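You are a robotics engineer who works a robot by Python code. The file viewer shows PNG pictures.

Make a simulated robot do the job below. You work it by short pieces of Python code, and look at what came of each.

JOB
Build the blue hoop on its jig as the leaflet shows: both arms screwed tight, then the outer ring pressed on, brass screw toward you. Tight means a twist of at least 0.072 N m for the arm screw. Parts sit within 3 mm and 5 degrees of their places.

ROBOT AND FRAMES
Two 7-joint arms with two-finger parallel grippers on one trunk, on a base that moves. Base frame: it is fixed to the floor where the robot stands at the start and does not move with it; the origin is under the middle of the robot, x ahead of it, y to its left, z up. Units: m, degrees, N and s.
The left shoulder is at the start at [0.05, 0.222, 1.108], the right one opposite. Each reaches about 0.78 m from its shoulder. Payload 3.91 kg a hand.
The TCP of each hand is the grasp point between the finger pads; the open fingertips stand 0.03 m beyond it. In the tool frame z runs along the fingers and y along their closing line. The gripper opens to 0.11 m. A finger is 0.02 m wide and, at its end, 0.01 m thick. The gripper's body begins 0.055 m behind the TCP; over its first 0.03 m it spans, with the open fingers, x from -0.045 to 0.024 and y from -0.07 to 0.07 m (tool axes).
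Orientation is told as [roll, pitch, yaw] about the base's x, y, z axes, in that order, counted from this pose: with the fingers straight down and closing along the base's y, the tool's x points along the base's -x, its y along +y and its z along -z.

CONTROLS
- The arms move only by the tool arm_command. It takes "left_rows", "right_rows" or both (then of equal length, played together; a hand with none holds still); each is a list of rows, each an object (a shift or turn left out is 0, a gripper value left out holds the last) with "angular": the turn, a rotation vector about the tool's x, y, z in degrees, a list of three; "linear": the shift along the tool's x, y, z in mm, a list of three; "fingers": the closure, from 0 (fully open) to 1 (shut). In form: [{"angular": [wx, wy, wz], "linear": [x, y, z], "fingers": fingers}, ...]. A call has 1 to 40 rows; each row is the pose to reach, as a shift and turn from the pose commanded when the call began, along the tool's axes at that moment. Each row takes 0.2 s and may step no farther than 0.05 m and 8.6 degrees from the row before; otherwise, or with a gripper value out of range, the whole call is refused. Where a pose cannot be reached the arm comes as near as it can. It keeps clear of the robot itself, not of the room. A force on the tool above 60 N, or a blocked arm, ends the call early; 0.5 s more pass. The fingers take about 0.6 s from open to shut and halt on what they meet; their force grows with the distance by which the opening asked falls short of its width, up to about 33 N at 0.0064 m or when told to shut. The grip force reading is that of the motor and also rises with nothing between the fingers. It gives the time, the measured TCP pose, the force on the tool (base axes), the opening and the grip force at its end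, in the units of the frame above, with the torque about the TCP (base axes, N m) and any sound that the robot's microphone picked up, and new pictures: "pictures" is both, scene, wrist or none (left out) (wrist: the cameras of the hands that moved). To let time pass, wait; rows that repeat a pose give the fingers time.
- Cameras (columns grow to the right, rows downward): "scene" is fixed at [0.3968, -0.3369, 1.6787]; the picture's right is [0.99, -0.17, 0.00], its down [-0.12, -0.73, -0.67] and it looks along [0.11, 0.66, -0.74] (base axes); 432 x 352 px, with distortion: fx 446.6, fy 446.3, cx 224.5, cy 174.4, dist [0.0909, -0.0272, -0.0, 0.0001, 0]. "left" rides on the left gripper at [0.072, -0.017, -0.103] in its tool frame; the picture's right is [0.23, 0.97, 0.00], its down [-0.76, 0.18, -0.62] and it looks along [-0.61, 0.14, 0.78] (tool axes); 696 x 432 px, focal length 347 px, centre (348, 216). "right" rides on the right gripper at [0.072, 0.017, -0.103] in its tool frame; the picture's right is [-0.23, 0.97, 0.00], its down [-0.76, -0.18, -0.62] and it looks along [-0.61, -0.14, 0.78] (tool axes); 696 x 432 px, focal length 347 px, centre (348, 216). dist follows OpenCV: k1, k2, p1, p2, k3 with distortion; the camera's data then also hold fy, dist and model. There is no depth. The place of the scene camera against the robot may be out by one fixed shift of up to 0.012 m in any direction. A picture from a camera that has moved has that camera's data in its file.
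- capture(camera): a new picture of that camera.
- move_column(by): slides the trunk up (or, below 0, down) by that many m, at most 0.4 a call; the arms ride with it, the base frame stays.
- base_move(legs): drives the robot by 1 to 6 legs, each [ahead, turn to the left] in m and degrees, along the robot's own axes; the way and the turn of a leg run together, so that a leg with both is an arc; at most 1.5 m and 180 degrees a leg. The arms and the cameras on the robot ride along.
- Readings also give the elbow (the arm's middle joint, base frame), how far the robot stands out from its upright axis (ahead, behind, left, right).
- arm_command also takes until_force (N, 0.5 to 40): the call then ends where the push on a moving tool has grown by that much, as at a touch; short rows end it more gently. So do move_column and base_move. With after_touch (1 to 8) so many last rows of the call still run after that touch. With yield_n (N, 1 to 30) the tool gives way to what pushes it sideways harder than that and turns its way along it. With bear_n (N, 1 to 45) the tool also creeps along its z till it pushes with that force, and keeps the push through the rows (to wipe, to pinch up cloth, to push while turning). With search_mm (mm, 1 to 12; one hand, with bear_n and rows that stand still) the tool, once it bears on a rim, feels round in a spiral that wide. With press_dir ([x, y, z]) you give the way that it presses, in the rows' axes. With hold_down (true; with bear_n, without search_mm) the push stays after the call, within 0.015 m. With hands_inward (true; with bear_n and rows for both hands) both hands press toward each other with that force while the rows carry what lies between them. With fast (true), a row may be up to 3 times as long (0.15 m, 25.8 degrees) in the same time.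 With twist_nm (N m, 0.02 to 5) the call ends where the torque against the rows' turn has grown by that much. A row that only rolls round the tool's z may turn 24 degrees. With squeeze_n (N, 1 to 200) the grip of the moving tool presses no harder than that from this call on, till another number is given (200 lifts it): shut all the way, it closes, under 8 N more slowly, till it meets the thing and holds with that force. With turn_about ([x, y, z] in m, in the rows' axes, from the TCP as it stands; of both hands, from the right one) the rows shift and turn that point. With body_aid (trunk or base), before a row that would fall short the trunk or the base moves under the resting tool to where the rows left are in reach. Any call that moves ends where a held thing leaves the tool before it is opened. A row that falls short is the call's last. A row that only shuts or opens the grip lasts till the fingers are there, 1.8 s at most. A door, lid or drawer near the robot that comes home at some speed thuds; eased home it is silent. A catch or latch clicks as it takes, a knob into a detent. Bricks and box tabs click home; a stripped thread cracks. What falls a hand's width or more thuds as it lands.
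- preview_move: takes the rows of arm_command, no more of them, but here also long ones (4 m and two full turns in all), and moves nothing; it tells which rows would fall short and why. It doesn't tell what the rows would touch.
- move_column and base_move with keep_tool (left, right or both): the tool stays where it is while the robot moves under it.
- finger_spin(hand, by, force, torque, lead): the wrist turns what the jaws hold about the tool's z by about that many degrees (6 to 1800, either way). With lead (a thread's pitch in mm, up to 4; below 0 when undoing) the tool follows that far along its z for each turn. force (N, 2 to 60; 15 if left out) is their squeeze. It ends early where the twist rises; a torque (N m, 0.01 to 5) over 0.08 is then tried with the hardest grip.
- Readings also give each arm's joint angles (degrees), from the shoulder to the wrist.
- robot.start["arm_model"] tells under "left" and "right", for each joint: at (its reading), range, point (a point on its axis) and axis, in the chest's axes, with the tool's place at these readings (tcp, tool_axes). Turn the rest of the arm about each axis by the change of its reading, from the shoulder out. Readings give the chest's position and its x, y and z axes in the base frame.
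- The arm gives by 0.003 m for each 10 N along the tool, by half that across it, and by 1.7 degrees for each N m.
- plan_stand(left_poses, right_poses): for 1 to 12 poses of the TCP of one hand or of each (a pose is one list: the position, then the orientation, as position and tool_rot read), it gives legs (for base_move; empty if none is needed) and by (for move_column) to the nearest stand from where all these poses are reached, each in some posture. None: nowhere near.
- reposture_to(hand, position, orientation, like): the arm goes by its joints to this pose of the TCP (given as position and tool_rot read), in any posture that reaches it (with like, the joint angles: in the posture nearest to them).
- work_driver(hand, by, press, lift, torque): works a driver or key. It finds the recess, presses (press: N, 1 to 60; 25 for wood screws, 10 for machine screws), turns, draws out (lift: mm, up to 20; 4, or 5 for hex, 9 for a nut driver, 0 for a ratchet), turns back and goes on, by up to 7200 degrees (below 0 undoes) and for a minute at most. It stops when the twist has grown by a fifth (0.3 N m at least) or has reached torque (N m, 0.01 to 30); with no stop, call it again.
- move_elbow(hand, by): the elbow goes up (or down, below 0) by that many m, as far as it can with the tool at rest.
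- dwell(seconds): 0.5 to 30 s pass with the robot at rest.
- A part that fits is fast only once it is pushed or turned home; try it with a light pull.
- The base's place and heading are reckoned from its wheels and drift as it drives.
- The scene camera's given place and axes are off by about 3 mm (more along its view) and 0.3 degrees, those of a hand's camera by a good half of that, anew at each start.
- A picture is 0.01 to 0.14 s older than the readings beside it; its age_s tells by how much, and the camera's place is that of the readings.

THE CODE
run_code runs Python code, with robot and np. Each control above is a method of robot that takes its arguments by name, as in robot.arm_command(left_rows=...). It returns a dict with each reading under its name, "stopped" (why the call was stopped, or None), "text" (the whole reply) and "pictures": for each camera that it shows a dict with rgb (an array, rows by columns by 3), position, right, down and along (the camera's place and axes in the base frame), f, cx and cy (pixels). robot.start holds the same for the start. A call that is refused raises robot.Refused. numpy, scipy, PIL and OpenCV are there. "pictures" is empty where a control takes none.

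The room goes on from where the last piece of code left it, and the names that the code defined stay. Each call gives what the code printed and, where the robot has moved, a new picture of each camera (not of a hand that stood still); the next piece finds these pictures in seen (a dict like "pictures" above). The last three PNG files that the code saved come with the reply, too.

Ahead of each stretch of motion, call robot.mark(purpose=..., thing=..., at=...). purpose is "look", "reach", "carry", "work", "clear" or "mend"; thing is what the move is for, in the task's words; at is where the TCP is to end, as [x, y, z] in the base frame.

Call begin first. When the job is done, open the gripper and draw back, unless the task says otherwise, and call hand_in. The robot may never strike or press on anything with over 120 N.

Request:
begin()

```text
The code runs in /workdir/runs/start0.
t: 0.0
left_position: [0.3098, 0.3363, 1.1072]
left_tool_rot: [-0.1, 0.0, -0.1]
left_force: [-0.1, -0.6, 0.7]
left_wrist_torque: [0.01, 0.0, -0.01]
left_width: 0.1101
left_gripper_force: 0.0
left_joint angles: [3.4, 119.9, 19.0, 116.8, 126.8, -94.3, 32.4]
left_elbow: [0.0596, 0.4797, 1.2632]
right_position: [0.2766, 0.0393, 1.1671]
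right_tool_rot: [0.0, -0.1, 0.0]
right_force: [0.2, 0.0, 0.2]
right_wrist_torque: [0.01, 0.01, 0.02]
right_width: 0.1098
right_gripper_force: 0.1
right_joint angles: [114.6, 3.2, -64.5, 94.5, -61.2, 112.2, -77.2]
right_elbow: [0.3166, -0.2233, 1.2395]
trunk travel left (down, up): [-0.35, 0.132]
robot x, y, heading: [0.002, -0.0013, 0.0]
stands out: [0.383, 0.293, 0.551, 0.293]
chest position: [-0.0002, -0.0001, 1.1079]
chest axes: [[1.0, 0.0, 0.0], [0.0, 1.0, 0.0], [0.0, 0.0, 1.0]]
at 0 s; pictures: scene, right, left
```

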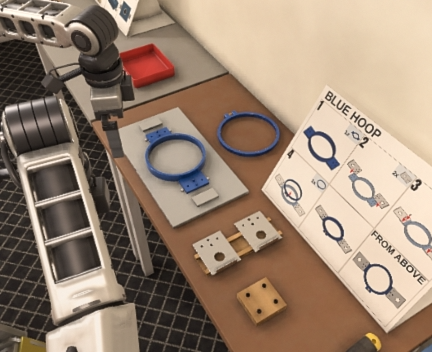

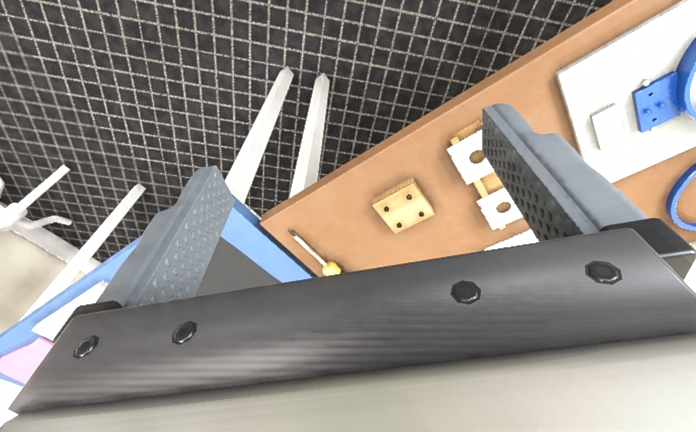

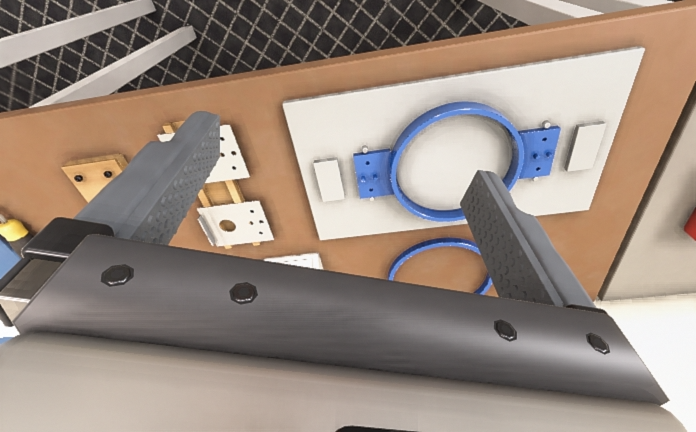

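```python
from PIL import Image
import cv2, json
print(robot.start.keys())
for k,v in robot.start['pictures'].items():
    print(k,{a:b for a,b in v.items() if a!='rgb'})
print(robot.start['arm_model'])
P0=robot.start['pictures']
def save(img,name,box=None,s=3):
    a=img if box is None else img[box[1]:box[3],box[0]:box[2]]
    a=cv2.resize(a,None,fx=s,fy=s,interpolation=cv2.INTER_CUBIC)
    Image.fromarray(a).save(name)
save(P0['scene']['rgb'],'a.png',(250,70,432,352),5)
save(P0['scene']['rgb'],'b.png',(90,80,310,340),5)
save(P0['left']['rgb'],'c.png',(0,30,696,310),2.5)
```

```text
dict_keys(['stopped', 'text', 't', 'left_position', 'left_tool_rot', 'left_force', 'left_wrist_torque', 'left_width', 'left_gripper_force', 'left_joint angles', 'left_elbow', 'right_position', 'right_tool_rot', 'right_force', 'right_wrist_torque', 'right_width', 'right_gripper_force', 'right_joint angles', 'right_elbow', 'trunk travel left (down, up)', 'robot x, y, heading', 'stands out', 'chest position', 'chest axes', 'pictures', 'arm_model'])
scene {'position': array([ 0.3968, -0.3369,  1.6787]), 'right': array([ 0.9861, -0.1659,  0.    ]), 'down': array([-0.1229, -0.7301, -0.6722]), 'along': array([ 0.1115,  0.6628, -0.7404]), 'f': 446.6, 'cx': 224.5, 'cy': 174.4, 'fy': 446.3, 'dist': array([ 0.0909, -0.0272, -0.    ,  0.0001,  0.    ]), 'model': 'radial', 'age_s': 0.021}
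right {'position': array([0.2037, 0.0563, 1.2703]), 'right': array([2.269e-01, 9.739e-01, 4.000e-04]), 'down': array([ 0.7609, -0.1775,  0.6242]), 'along': array([ 0.608 , -0.1413, -0.7813]), 'f': 346.9, 'cx': 348.0, 'cy': 216.0, 'age_s': 0.038}
left {'position': array([0.2369, 0.3194, 1.2113]), 'right': array([-2.257e-01,  9.742e-01, -4.000e-04]), 'down': array([0.7622, 0.1768, 0.6228]), 'along': array([ 0.6068,  0.1403, -0.7824]), 'f': 346.9, 'cx': 348.0, 'cy': 216.0, 'age_s': 0.036}
{'left': {'at': [3.35, 119.93, 18.99, 116.79, 126.82, -94.35, 32.4], 'range': [[-66.0, 170.0], [-23.0, 147.0], [-147.0, 147.0], [2.0, 144.0], [-164.0, 164.0], [-115.0, 115.0], [-172.0, 172.0]], 'point': [[0.05, 0.1578, 0.0], [0.05, 0.2222, 0.0], [0.0474, 0.2996, 0.0445], [0.0599, 0.4769, 0.155], [0.1452, 0.4415, 0.1739], [0.3099, 0.3367, 0.1889], [0.3099, 0.3366, 0.1339]], 'axis': [[0.0, -1.0, 0.0], [0.9983, 0.0, 0.0585], [0.0292, -0.8666, -0.4981], [0.3728, 0.4718, -0.799], [-0.8411, 0.5355, -0.0762], [-0.5372, -0.8435, 0.0014], [0.0004, 0.0014, 1.0]], 'slides': [False, False, False, False, False, False, False], 'tcp': [0.3099, 0.3364, -0.0011], 'tool_axes': [[-1.0, 0.0016, 0.0004], [0.0016, 1.0, -0.0014], [-0.0004, -0.0014, -1.0]]}, 'right': {'at': [114.56, 3.19, -64.52, 94.55, -61.15, 112.21, -77.22], 'range': [[-66.0, 170.0], [-23.0, 147.0], [-147.0, 147.0], [2.0, 144.0], [-164.0, 164.0], [-115.0, 115.0], [-172.0, 172.0]], 'point': [[0.05, -0.1578, 0.0], [0.05, -0.2222, 0.0], [0.1311, -0.2272, 0.0371], [0.3176, -0.2208, 0.1318], [0.3166, -0.1373, 0.1755], [0.2765, 0.0396, 0.2495], [0.2765, 0.0396, 0.1945]], 'axis': [[0.0, -1.0, 0.0], [0.4157, 0.0, -0.9095], [0.9081, -0.0557, 0.415], [-0.3971, -0.4295, 0.8111], [-0.2047, 0.9029, 0.3779], [-0.9752, -0.2212, 0.0003], [-0.0003, -0.0001, -1.0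]], 'slides': [False, False, False, False, False, False, False], 'tcp': [0.2765, 0.0395, 0.0595], 'tool_axes': [[-1.0, 0.0001, 0.0003], [0.0001, 1.0, -0.0001], [-0.0003, -0.0001, -1.0]]}}
at 0 s; pictures: a.png, b.png, c.png
```

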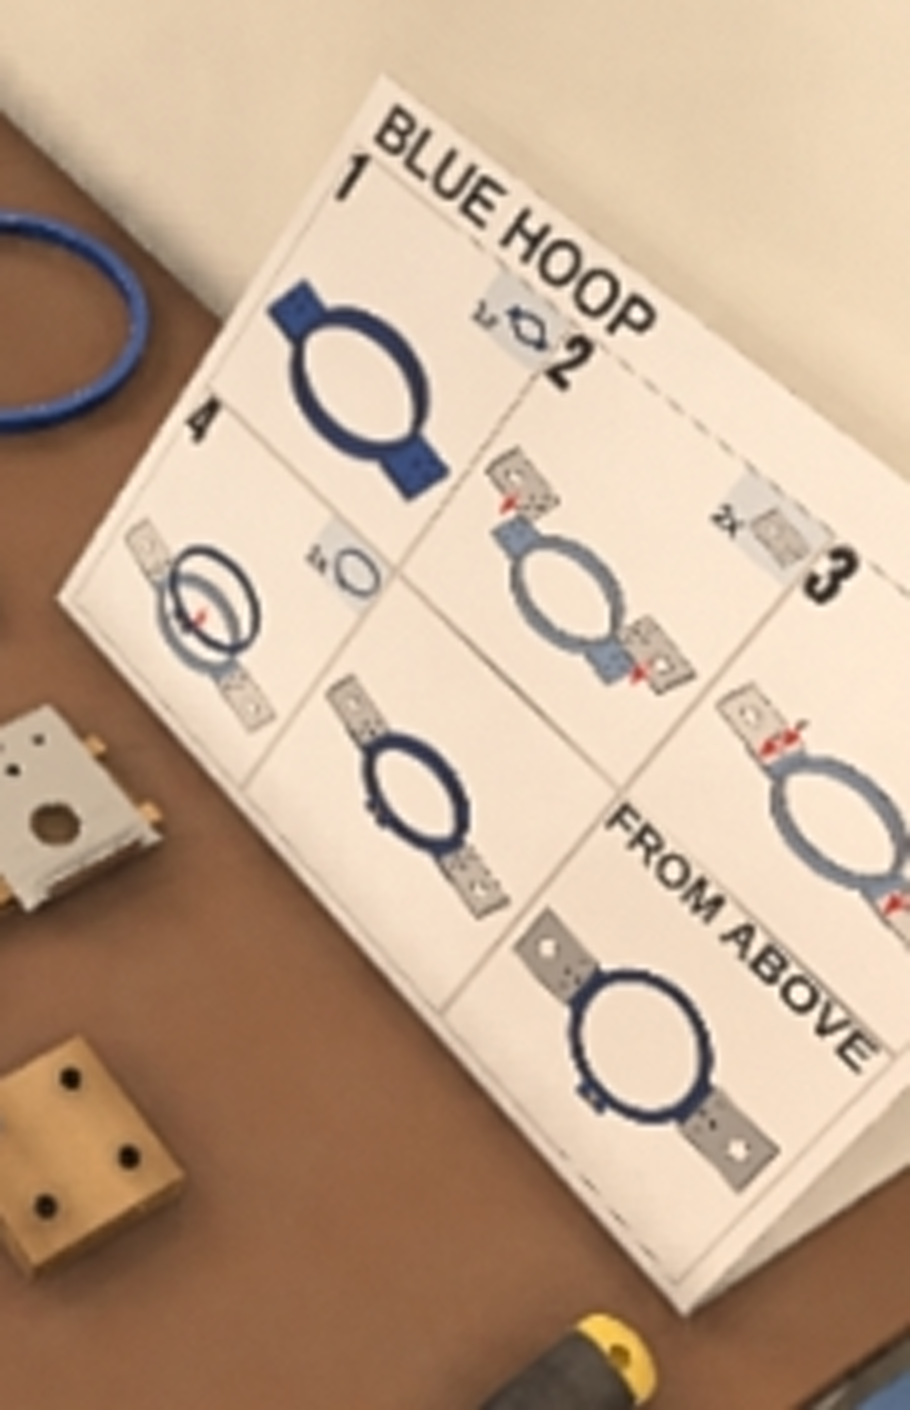

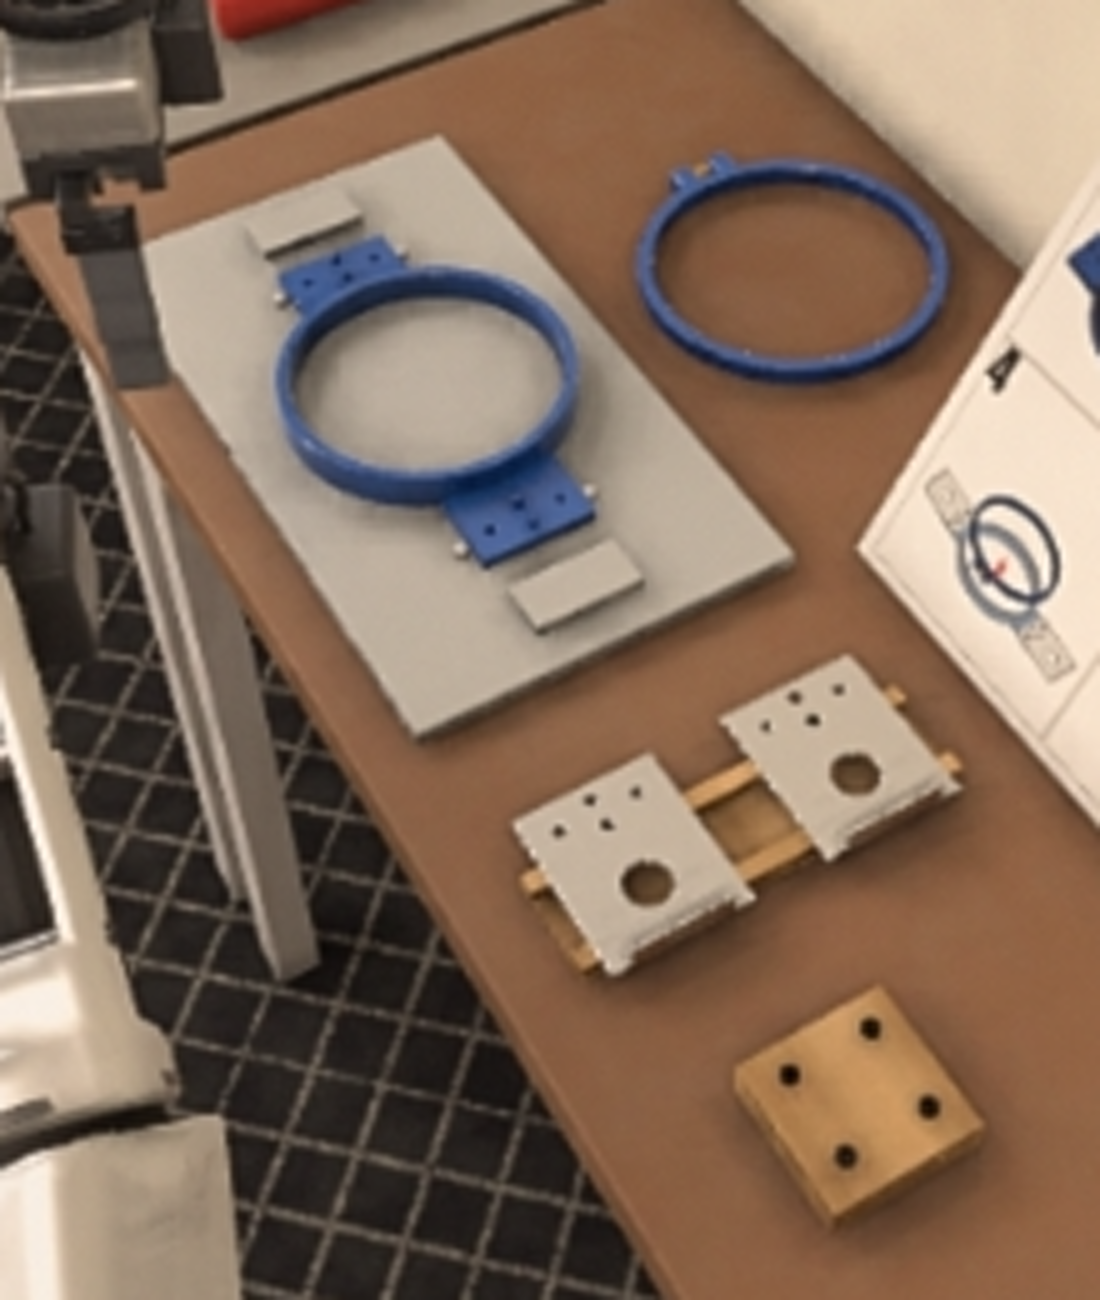

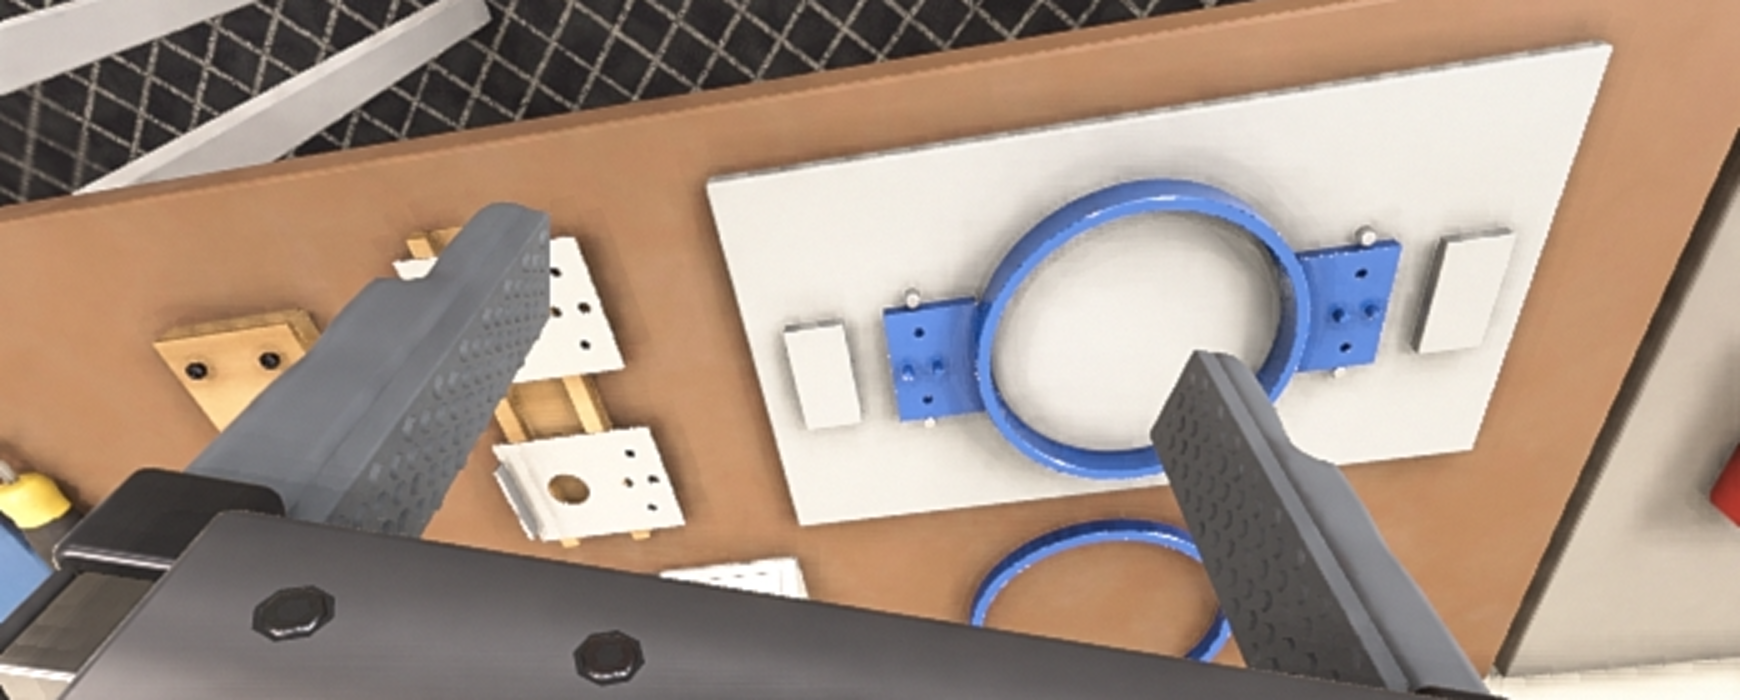

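```python
def avgcap(cam,n=8):
    L=[]
    for i in range(n):
        r=robot.capture(camera=cam)
        p=r['pictures'][cam]; L.append(p['rgb'].astype(float))
    p=dict(p); p['rgb']=np.clip(np.mean(L,0),0,255).astype(np.uint8); p['f32']=np.mean(L,0)
    return p
S0=avgcap('scene');L0=avgcap('left');R0=avgcap('right')
print({a:b for a,b in S0.items() if a not in('rgb','f32')})
def ray(p,u,v):
    x=(u-p['cx'])/p['f'];y=(v-p['cy'])/p.get('fy',p['f'])
    if 'dist' in p:
        K=np.array([[p['f'],0,p['cx']],[0,p['fy'],p['cy']],[0,0,1]])
        x,y=cv2.undistortPoints(np.array([[[u,v]]],float),K,np.array(p['dist']))[0,0]
    d=np.array(p['right'])*x+np.array(p['down'])*y+np.array(p['along'])
    return np.array(p['position']),d/np.linalg.norm(d)
def onz(p,u,v,z):
    o,d=ray(p,u,v);return o+d*(z-o[2])/d[2]
def proj(p,X):
    X=np.asarray(X,float);q=X-p['position']
    z=q@p['along'];x=q@p['right']/z;y=q@p['down']/z
    if 'dist' in p:
        k=p['dist'];r2=x*x+y*y;s=1+k[0]*r2+k[1]*r2*r2
        x,y=x*s+2*k[2]*x*y+k[3]*(r2+2*x*x),y*s+k[2]*(r2+2*y*y)+2*k[3]*x*y
    return np.stack([p['cx']+p['f']*x,p['cy']+p.get('fy',p['f'])*y],-1)
def tri(*obs):
    A=np.zeros((3,3));b=np.zeros(3)
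    for p,u,v in obs:
        o,d=ray(p,u,v);M=np.eye(3)-np.outer(d,d);A+=M;b+=M@o
    X=np.linalg.solve(A,b)
    return X,[np.round(proj(p,X)-[u,v],1) for p,u,v in obs]
def ortho(p,x0,x1,y0,y1,z,res=0.0005):
    # top view, up = +x, left = +y
    xs=np.arange(x1,x0,-res);ys=np.arange(y1,y0,-res)
    X,Y=np.meshgrid(xs,ys,indexing='ij')
    uv=proj(p,np.stack([X,Y,np.full_like(X,z)],-1)).astype(np.float32)
    return cv2.remap(p['rgb'],uv[...,0],uv[...,1],cv2.INTER_CUBIC)
save(S0['rgb'],'a.png',(250,70,432,352),5)
save(R0['rgb'],'b.png',(270,0,696,290),4)
save(L0['rgb'],'c.png',(270,40,660,260),4.5)
```

```text
{'position': array([ 0.3968, -0.3369,  1.6787]), 'right': array([ 0.9861, -0.1659,  0.    ]), 'down': array([-0.1229, -0.7301, -0.6722]), 'along': array([ 0.1115,  0.6628, -0.7404]), 'f': 446.6, 'cx': 224.5, 'cy': 174.4, 'fy': 446.3, 'dist': array([ 0.0909, -0.0272, -0.    ,  0.0001,  0.    ]), 'model': 'radial', 'age_s': 0.021}
at 0 s; pictures: a.png, b.png, c.png
```

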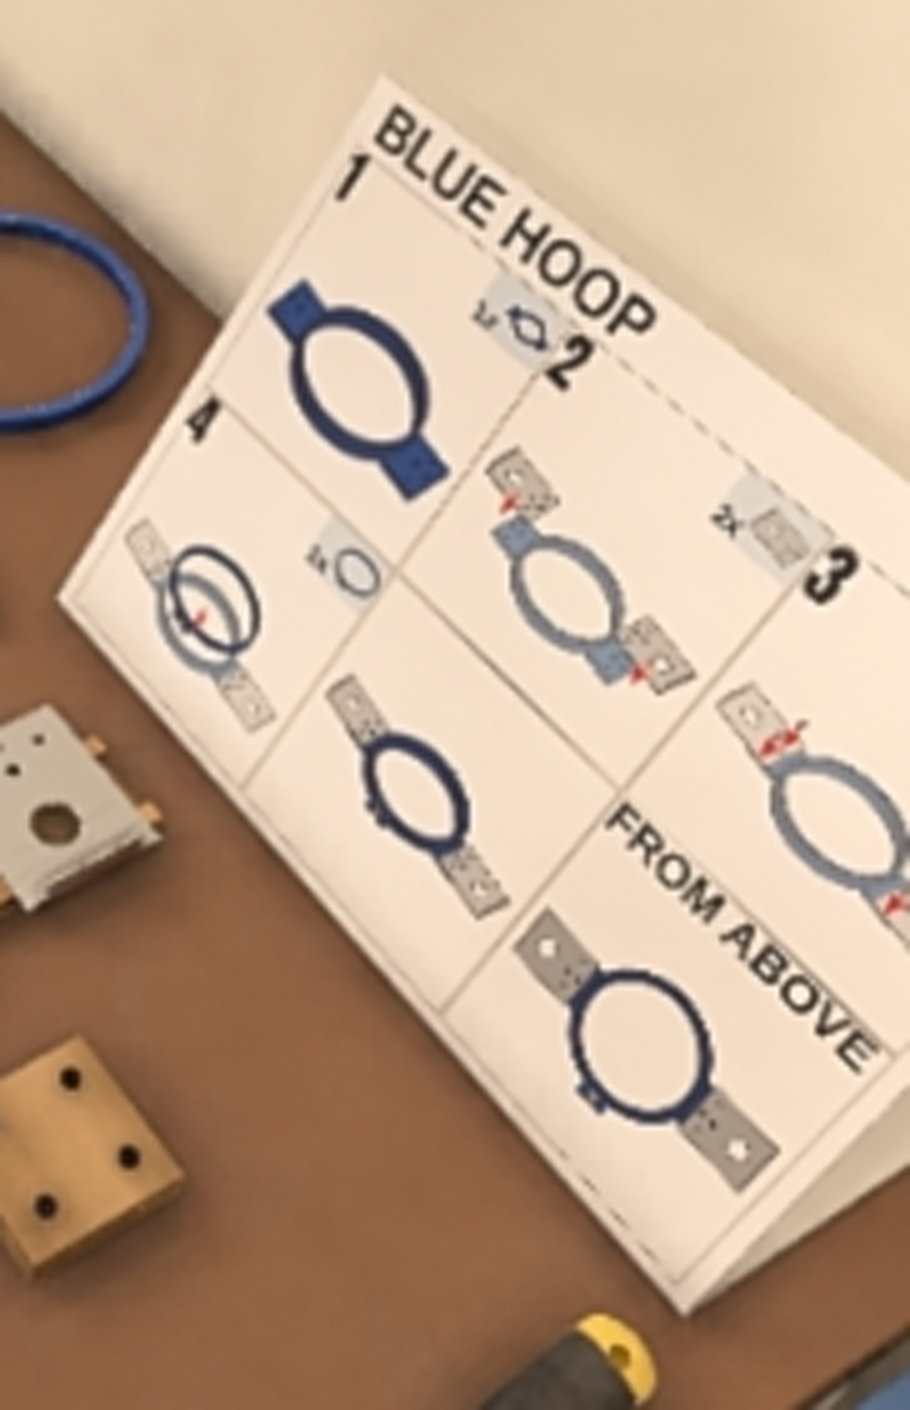

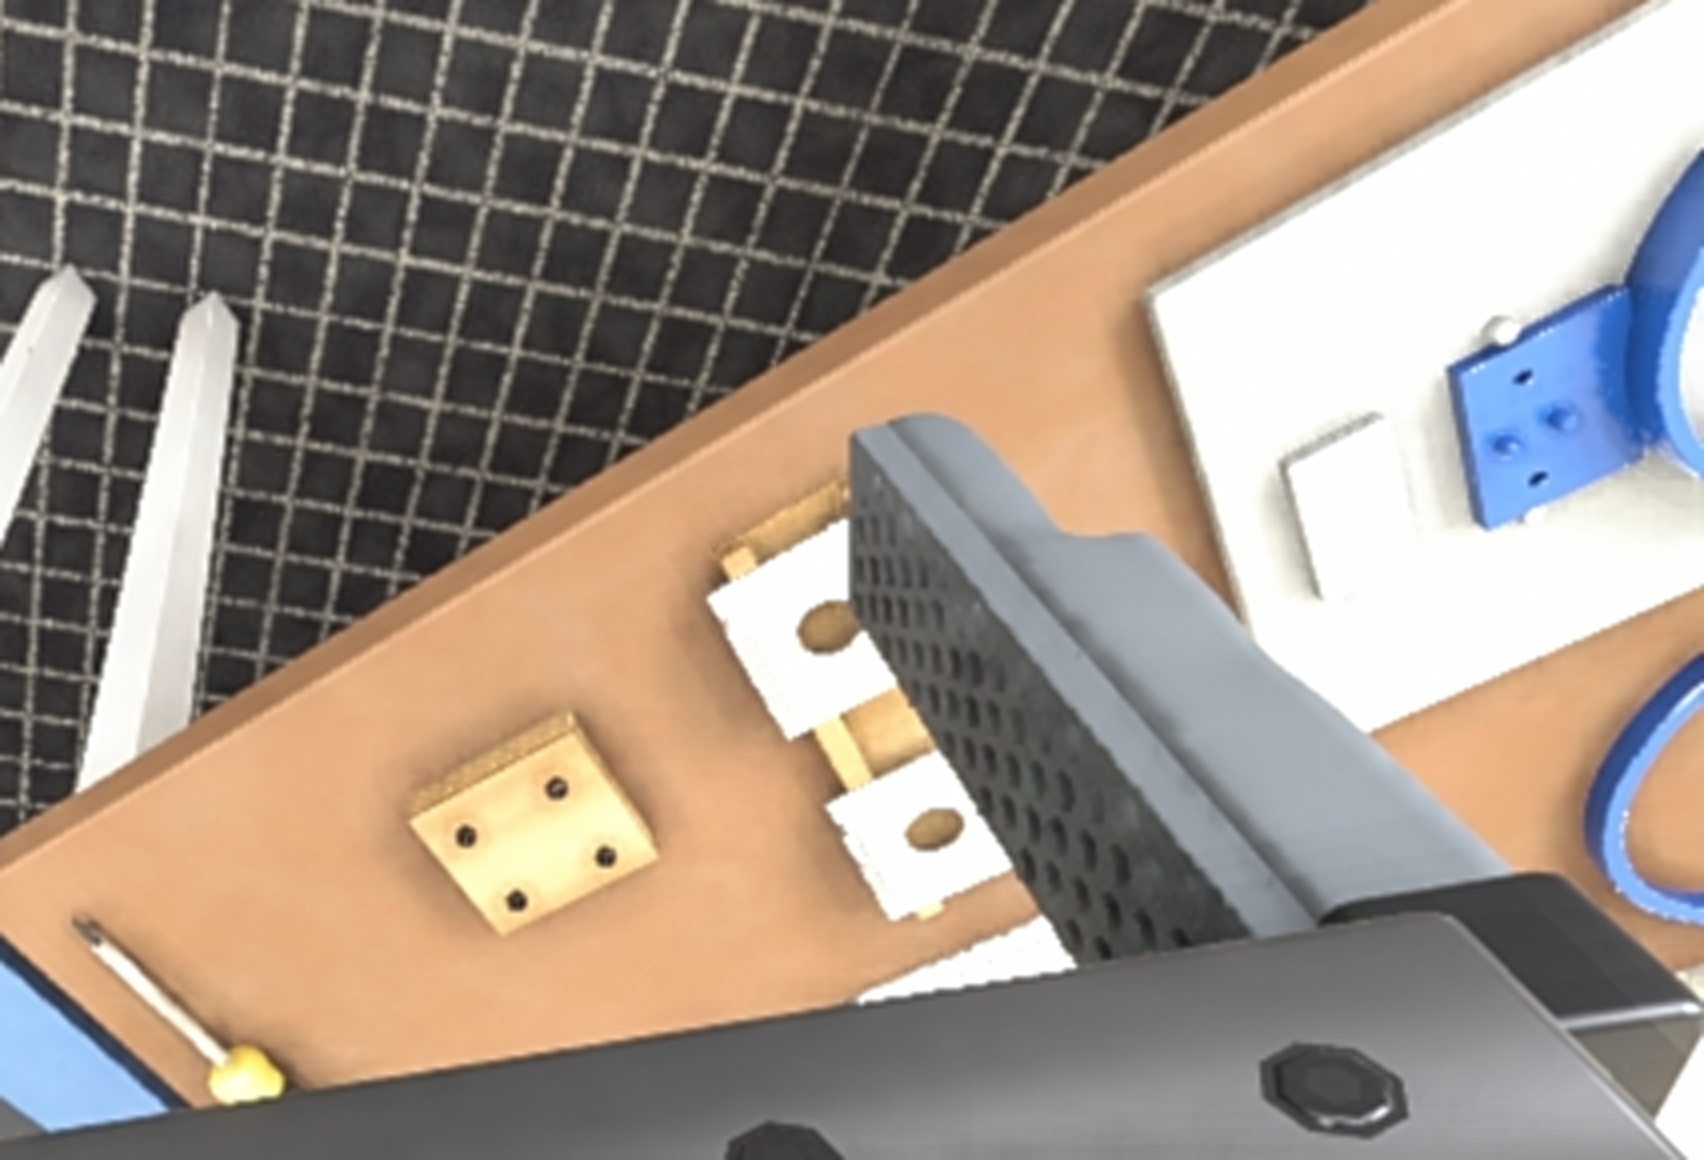

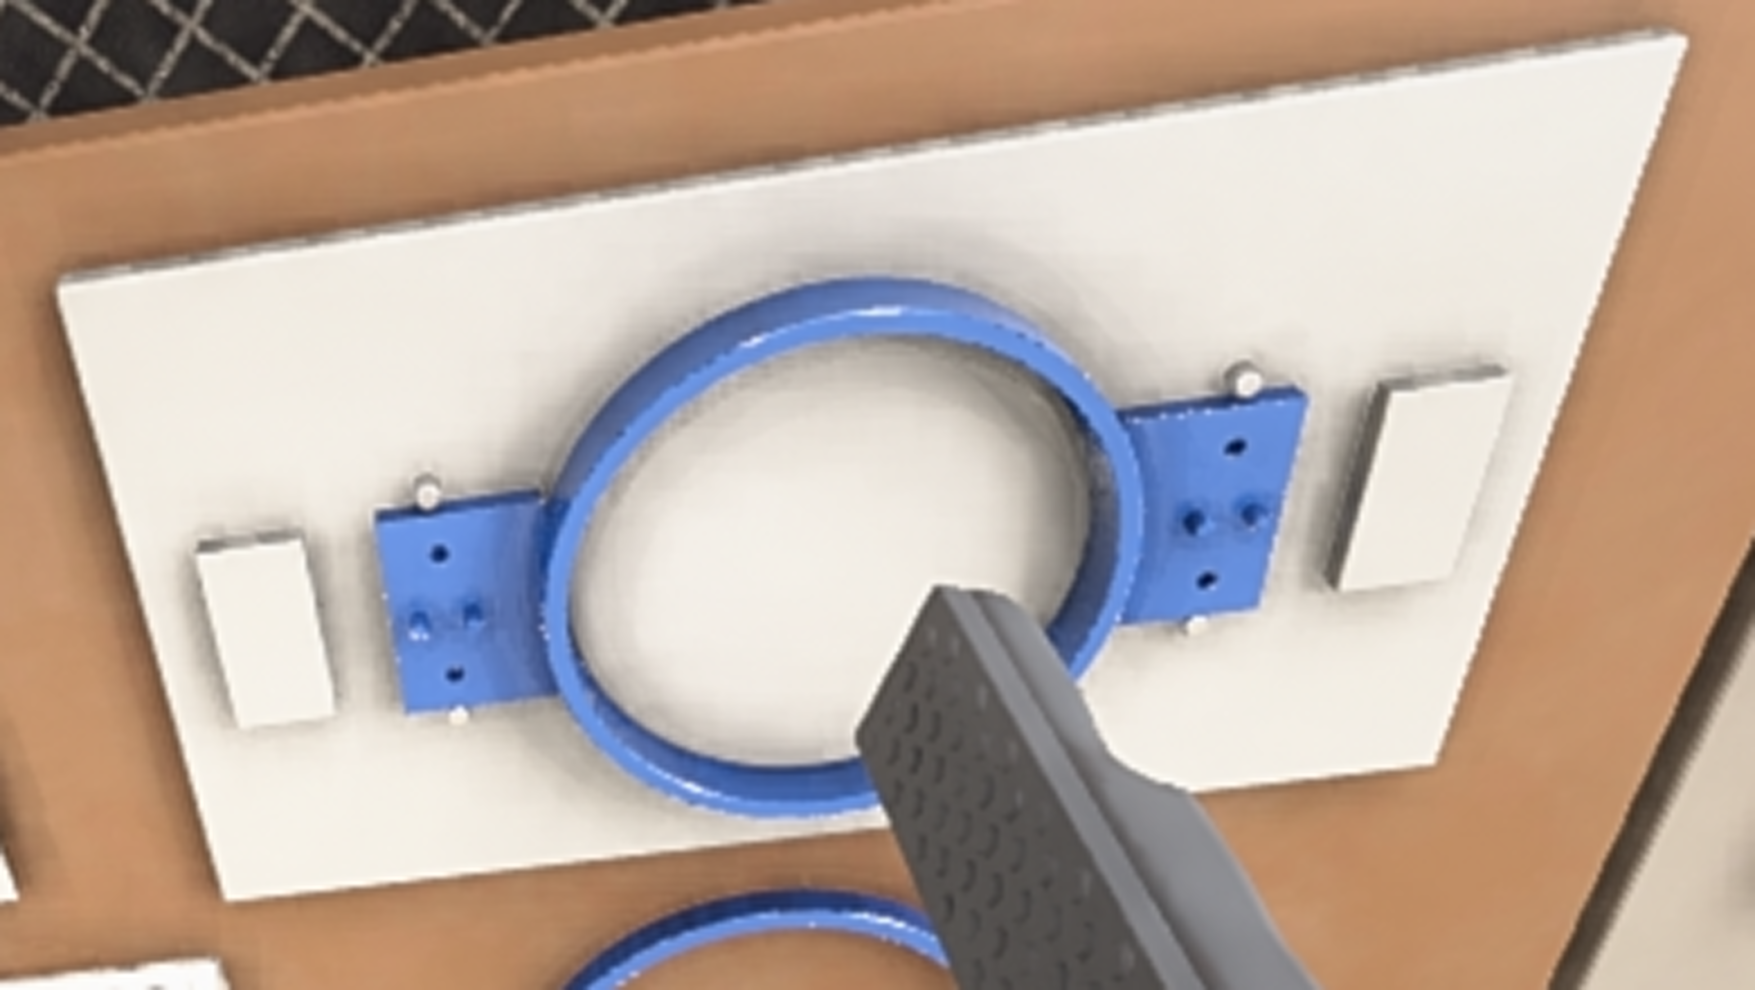

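```python
def cS(x,y,box=(90,80),s=5): return (box[0]+(x+.5)/s-.5, box[1]+(y+.5)/s-.5)
def cR(x,y): return cS(x,y,(270,0),4)
def cL(x,y): return cS(x,y,(270,40),4.5)
def cL2(x,y): return cS(x,y,(0,30),2.5)
np.set_printoptions(precision=4,suppress=True)
pts={
'jig near right':[(S0,*cS(418,735)),(R0,*cR(1153,296)),(L0,*cL(60,288))],
'jig far right':[(S0,*cS(794,557)),(L0,*cL(226,900))],
'jig far left':[(S0,*cS(441,134)),(L0,*cL(1437,764))],
'holeR near':[(S0,*cS(489,529)),(R0,*cR(1523,377)),(L0,*cL(439,553))],
'holeR far':[(S0,*cS(560,498)),(R0,*cR(1538,479)),(L0,*cL(455,674))],
'holeL near':[(S0,*cS(308,282)),(L0,*cL(1235,446))],
'holeL far':[(S0,*cS(374,258)),(L0,*cL(1207,580))],
'screw near right':[(S0,*cS(846,1156)),(R0,*cR(465,836)),(L0,*cL2(197,371))],
'screw near left':[(S0,*cS(790,1074)),(R0,*cR(557,788)),(L0,*cL2(269,360))],
'screw far left':[(S0,*cS(870,1028)),(R0,*cR(605,857))],
'screw far right':[(S0,*cS(929,1106)),(R0,*cR(516,901))],
'arm2 big':[(S0,*cS(855,774)),(R0,*cR(934,829)),(L0,*cL2(568,489))],
'arm2 far screw':[(S0,*cS(838,689)),(L0,*cL2(652,507))],
'arm2 near screw':[(S0,*cS(766,725)),(L0,*cL2(630,453))],
'arm1 far screw':[(S0,*cS(636,792)),(L0,*cL2(586,345))],
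}
for k,v in pts.items():
    print(k,*tri(*v))
    if len(v)==3: print('    LR',*tri(*v[1:]))
```

```text
jig near right [0.3854 0.2782 0.8354] [array([ 2.1, -0.5]), array([ 3.1, -0.6]), array([-2.4, -5.2])]
    LR [0.3923 0.2804 0.8248] [array([0.1, 2. ]), array([ 0.4, -2.2])]
jig far right [0.5743 0.3543 0.8387] [array([ 0.6, -1.1]), array([-0.9, -2. ])]
jig far left [0.4321 0.6841 0.8549] [array([ 0., -0.]), array([-0.1, -0.1])]
holeR near [0.4296 0.3845 0.8497] [array([ 1.5, -0.2]), array([ 4.1, -1. ]), array([-2.1, -3.2])]
    LR [0.4384 0.3904 0.8369] [array([0.1, 1.2]), array([ 0.3, -1.2])]
holeR far [0.4661 0.3989 0.8498] [array([ 1.3, -0.2]), array([ 3.9, -0.9]), array([-2. , -2.6])]
    LR [0.4757 0.4051 0.8372] [array([0.1, 1. ]), array([ 0.2, -1. ])]
holeL near [0.3512 0.5613 0.8662] [array([ 0.4, -0.7]), array([-0.9, -1.8])]
holeL far [0.3869 0.5769 0.8642] [array([ 0.3, -0.7]), array([-0.9, -1.5])]
screw near right [0.533  0.0427 0.8455] [array([ 2.1, -0.8]), array([ 1.9, -0.5]), array([-3.6, -3.6])]
    LR [0.5432 0.0393 0.8358] [array([0.3, 1.1]), array([ 0.2, -1.4])]
screw near left [0.5179 0.0796 0.8463] [array([ 1.9, -0.7]), array([ 1.8, -0.5]), array([-3.1, -3.3])]
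    LR [0.5267 0.0774 0.8377] [array([0.3, 1.1]), array([ 0.2, -1.3])]
screw far left [0.5492 0.0901 0.8531] [array([ 0.1, -0.2]), array([-0.3, -0.2])]
screw far right [0.5647 0.054  0.8517] [array([ 0. , -0.1]), array([-0.2, -0.1])]
arm2 big [0.5766 0.2215 0.8388] [array([ 1.4, -0.4]), array([ 2.3, -0.4]), array([-2.2, -2.4])]
    LR [0.5873 0.2222 0.829 ] [array([0.3, 1. ]), array([ 0.2, -1.1])]
arm2 far screw [0.578  0.2701 0.8407] [array([ 0.7, -1.1]), array([-0.9, -2. ])]
arm2 near screw [0.5413 0.2557 0.8407] [array([ 0.9, -1.2]), array([-1. , -2.4])]
arm1 far screw [0.4778 0.2303 0.8398] [array([ 1.4, -1.5]), array([-1.4, -3.6])]
at 0 s; pictures: none, as the robot has not moved
```

```python
def grid(img,x0,x1,y0,y1,res,step=0.05):
    img=img.copy()
    for x in np.arange(np.ceil(x0/step)*step,x1,step):
        r=int(round((x1-x)/res));cv2.line(img,(0,r),(img.shape[1],r),(0,255,0),1);cv2.putText(img,'%.2f'%x,(2,r-2),0,0.45,(255,0,255),1)
    for y in np.arange(np.ceil(y0/step)*step,y1,step):
        c=int(round((y1-y)/res));cv2.line(img,(c,0),(c,img.shape[0]),(0,255,0),1);cv2.putText(img,'%.2f'%y,(c+2,12),0,0.45,(255,0,255),1)
    return img
B=(0.2,0.8,-0.2,0.8)
for nm,p in (('a',S0),('b',L0),('c',R0)):
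    Image.fromarray(grid(ortho(p,*B,0.84,0.0006),*B,0.0006,0.1)).save(nm+'.png')
```

```text
at 0 s; pictures: a.png, b.png, c.png
```

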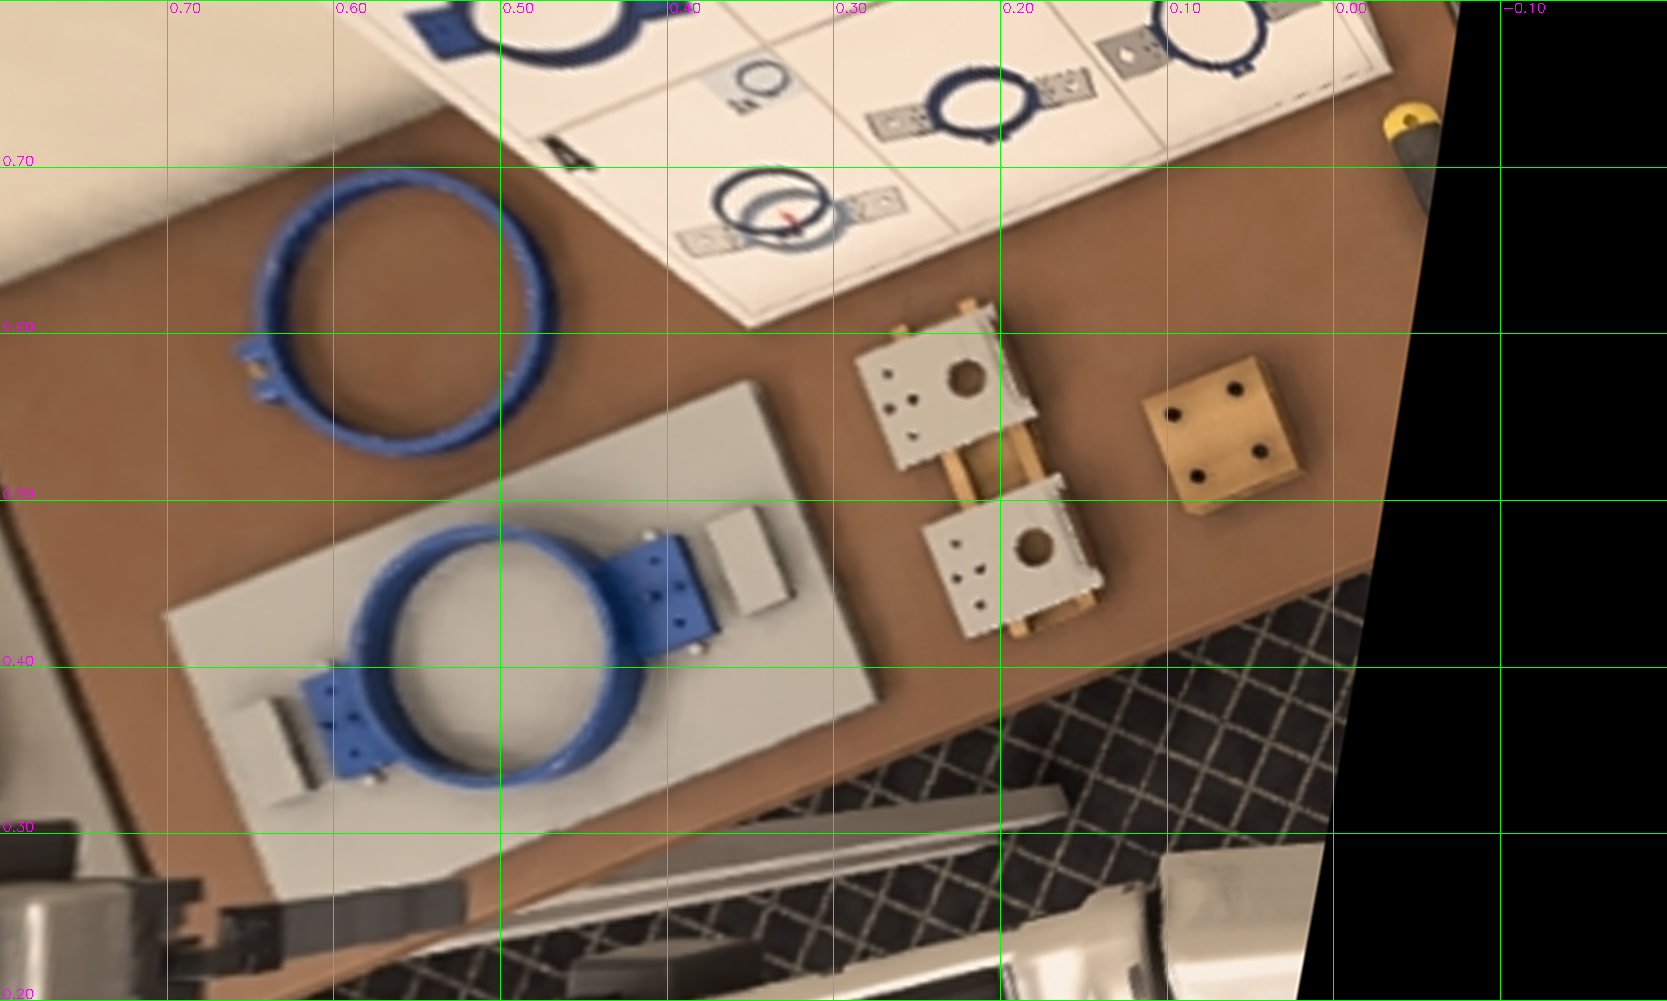

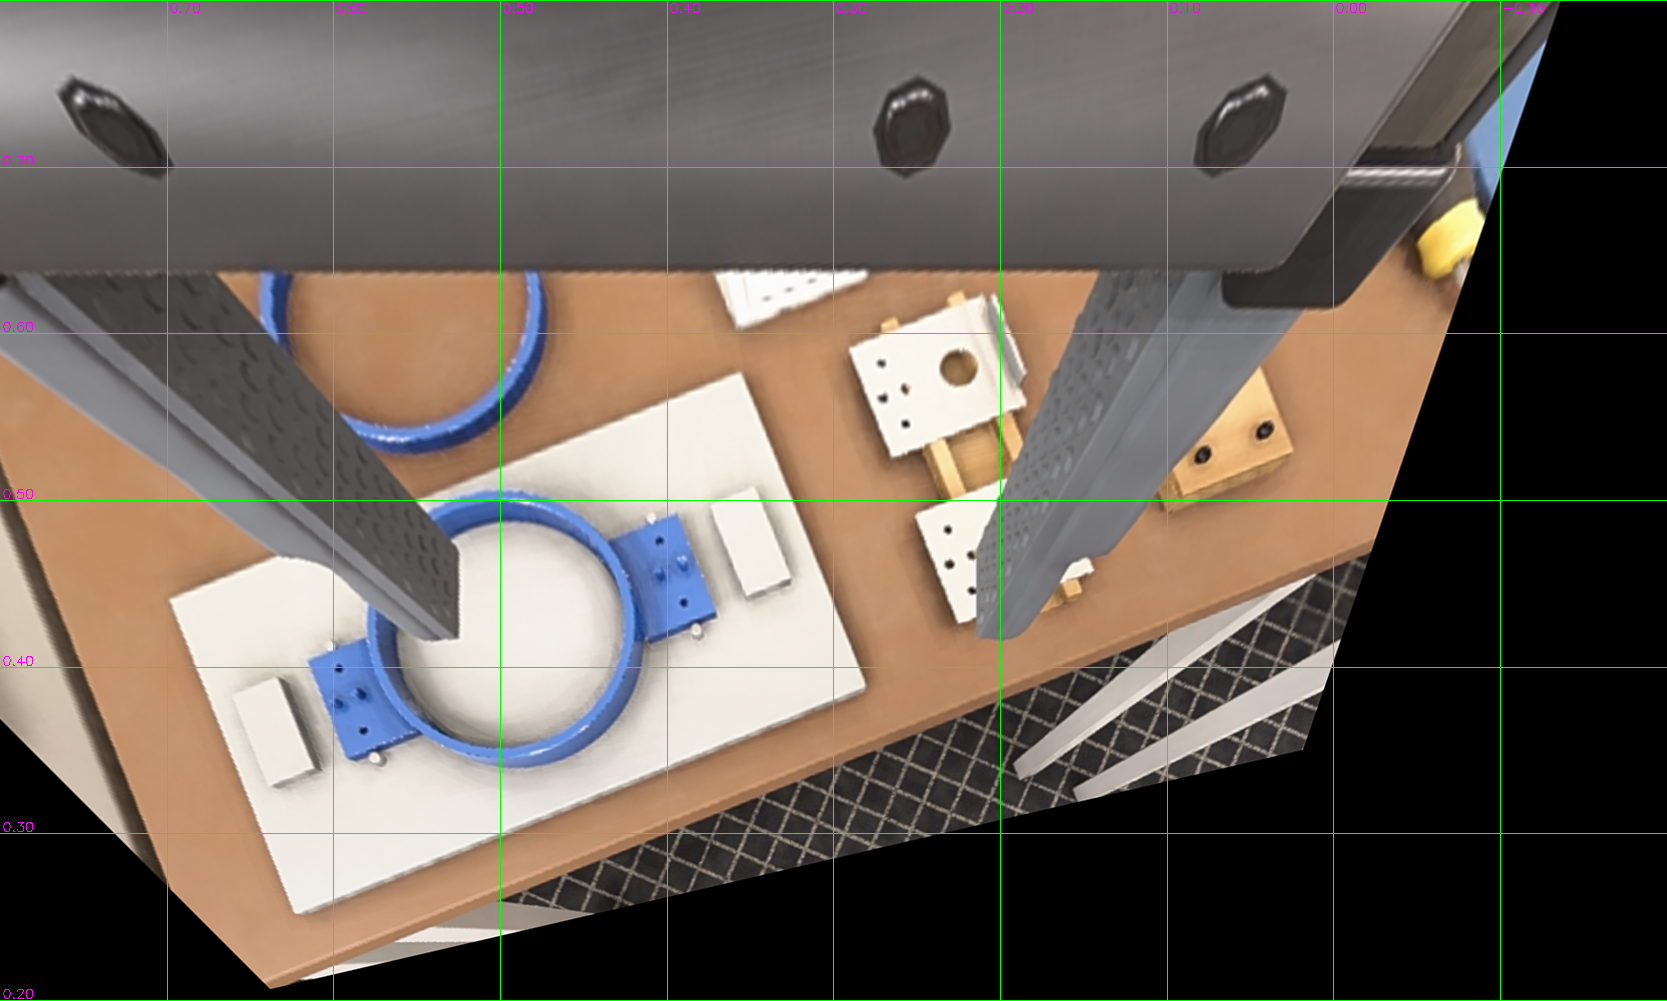

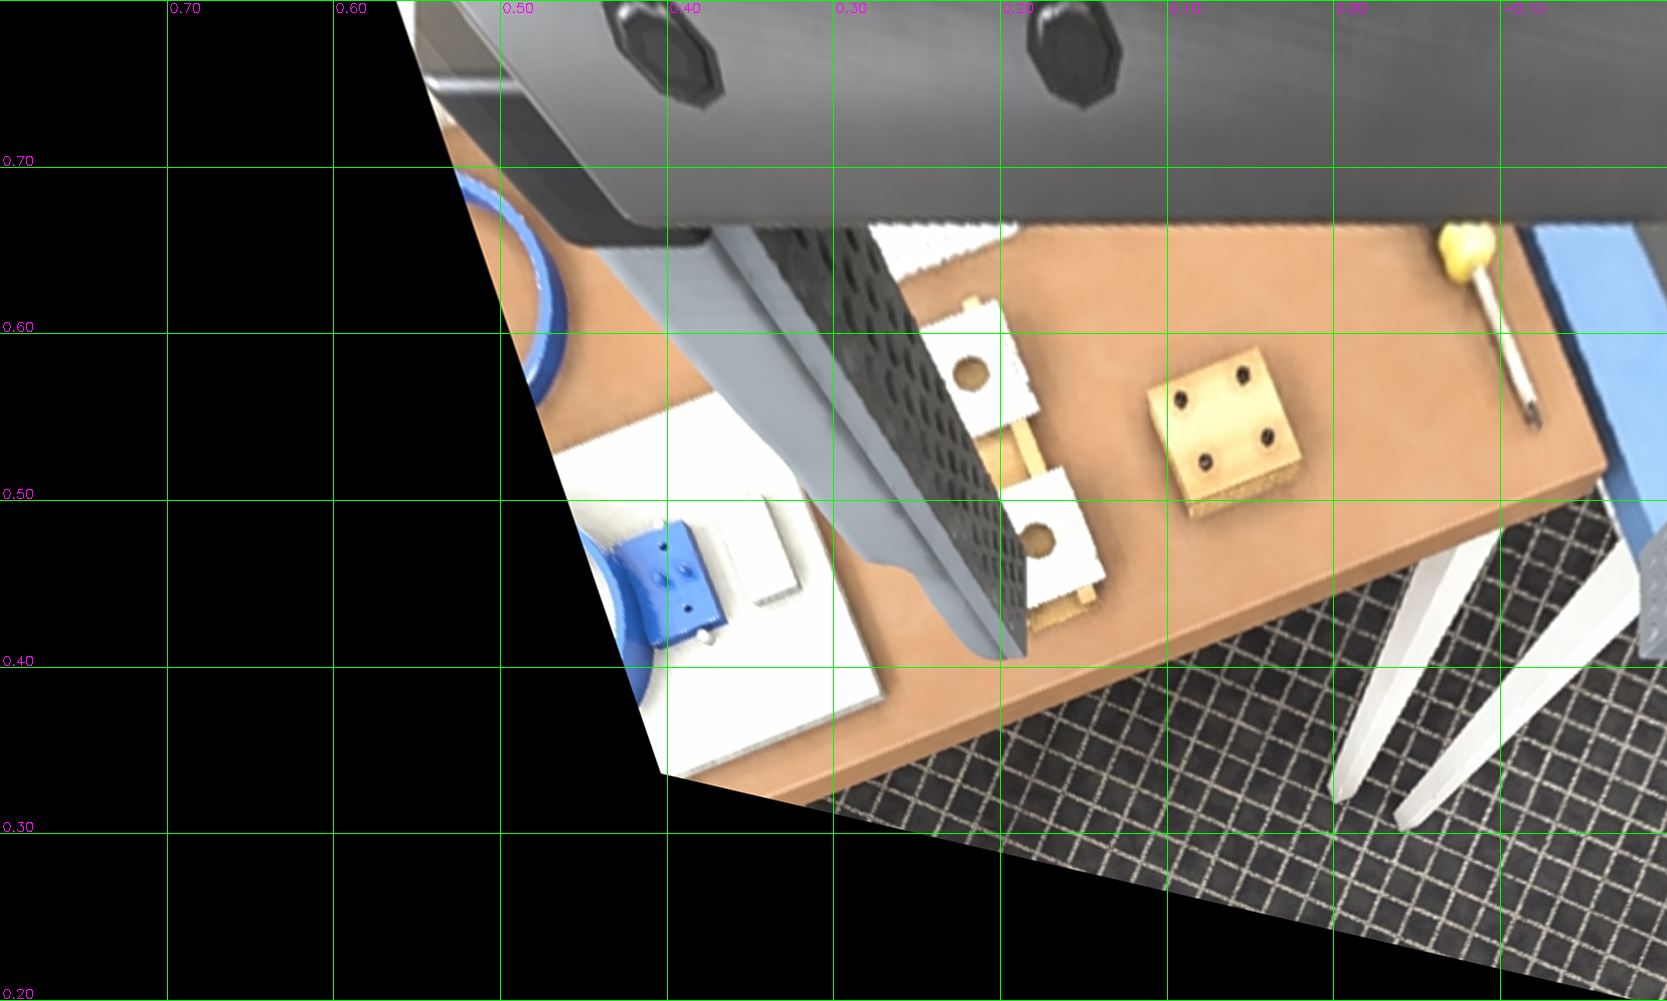

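```python
src=np.array([cS(x,y,(250,70),5) for x,y in [(383,76),(59,598),(686,1314),(400,575),(620,787)]],np.float32)
# plane from 3D guess
A=onz(S0,*src[1],0.825);Bp=onz(S0,*src[2],0.825);print(A,Bp,np.linalg.norm(A-Bp))
e=(Bp-A)/np.linalg.norm(Bp-A)
o,d=ray(S0,*src[0]);t=((A-o)@e)/(d@e);T=o+t*d;print(T,np.linalg.norm(T-A))
W=np.linalg.norm(A-Bp);H=np.linalg.norm(T-A);f=(T-A)/H
res=0.00025
a,b=np.meshgrid(np.arange(0,W,res),np.arange(H,0,-res))
uv=proj(S0,A+a[...,None]*e+b[...,None]*f).astype(np.float32)
Image.fromarray(cv2.remap(S0['rgb'],uv[...,0],uv[...,1],cv2.INTER_LANCZOS4)).save('a.png')
LEAF=(A,e,f,W,H)
yaw=22
print(robot.plan_stand(left_poses=[[0.58,0.22,0.86,0,0,yaw],[0.47,0.36,0.86,0,0,yaw],[0.35,0.62,0.86,0,0,yaw],[0.575,0.055,0.87,0,0,yaw],[0.585,0.65,0.85,0,0,yaw],[0.36,0.58,1.03,0,0,yaw],[0.475,0.4,1.03,0,0,yaw]],right_poses=[[0.67,-0.07,0.85,0,0,yaw]]))
```

```text
[0.6082 0.3626 0.825 ] [ 0.765  -0.0295  0.825 ] 0.42228359801251386
[0.7485 0.4187 1.0841] 0.2999189645057402
{'stopped': None, 'text': 'legs: [[0.0, 18.4], [0.2372, 0.0], [0.0, -18.4]]\nby: 0.1', 'legs': [[0.0, 18.4], [0.2372, 0.0], [0.0, -18.4]], 'by': 0.1, 'pictures': {}}
at 0 s; pictures: scene, a.png
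```

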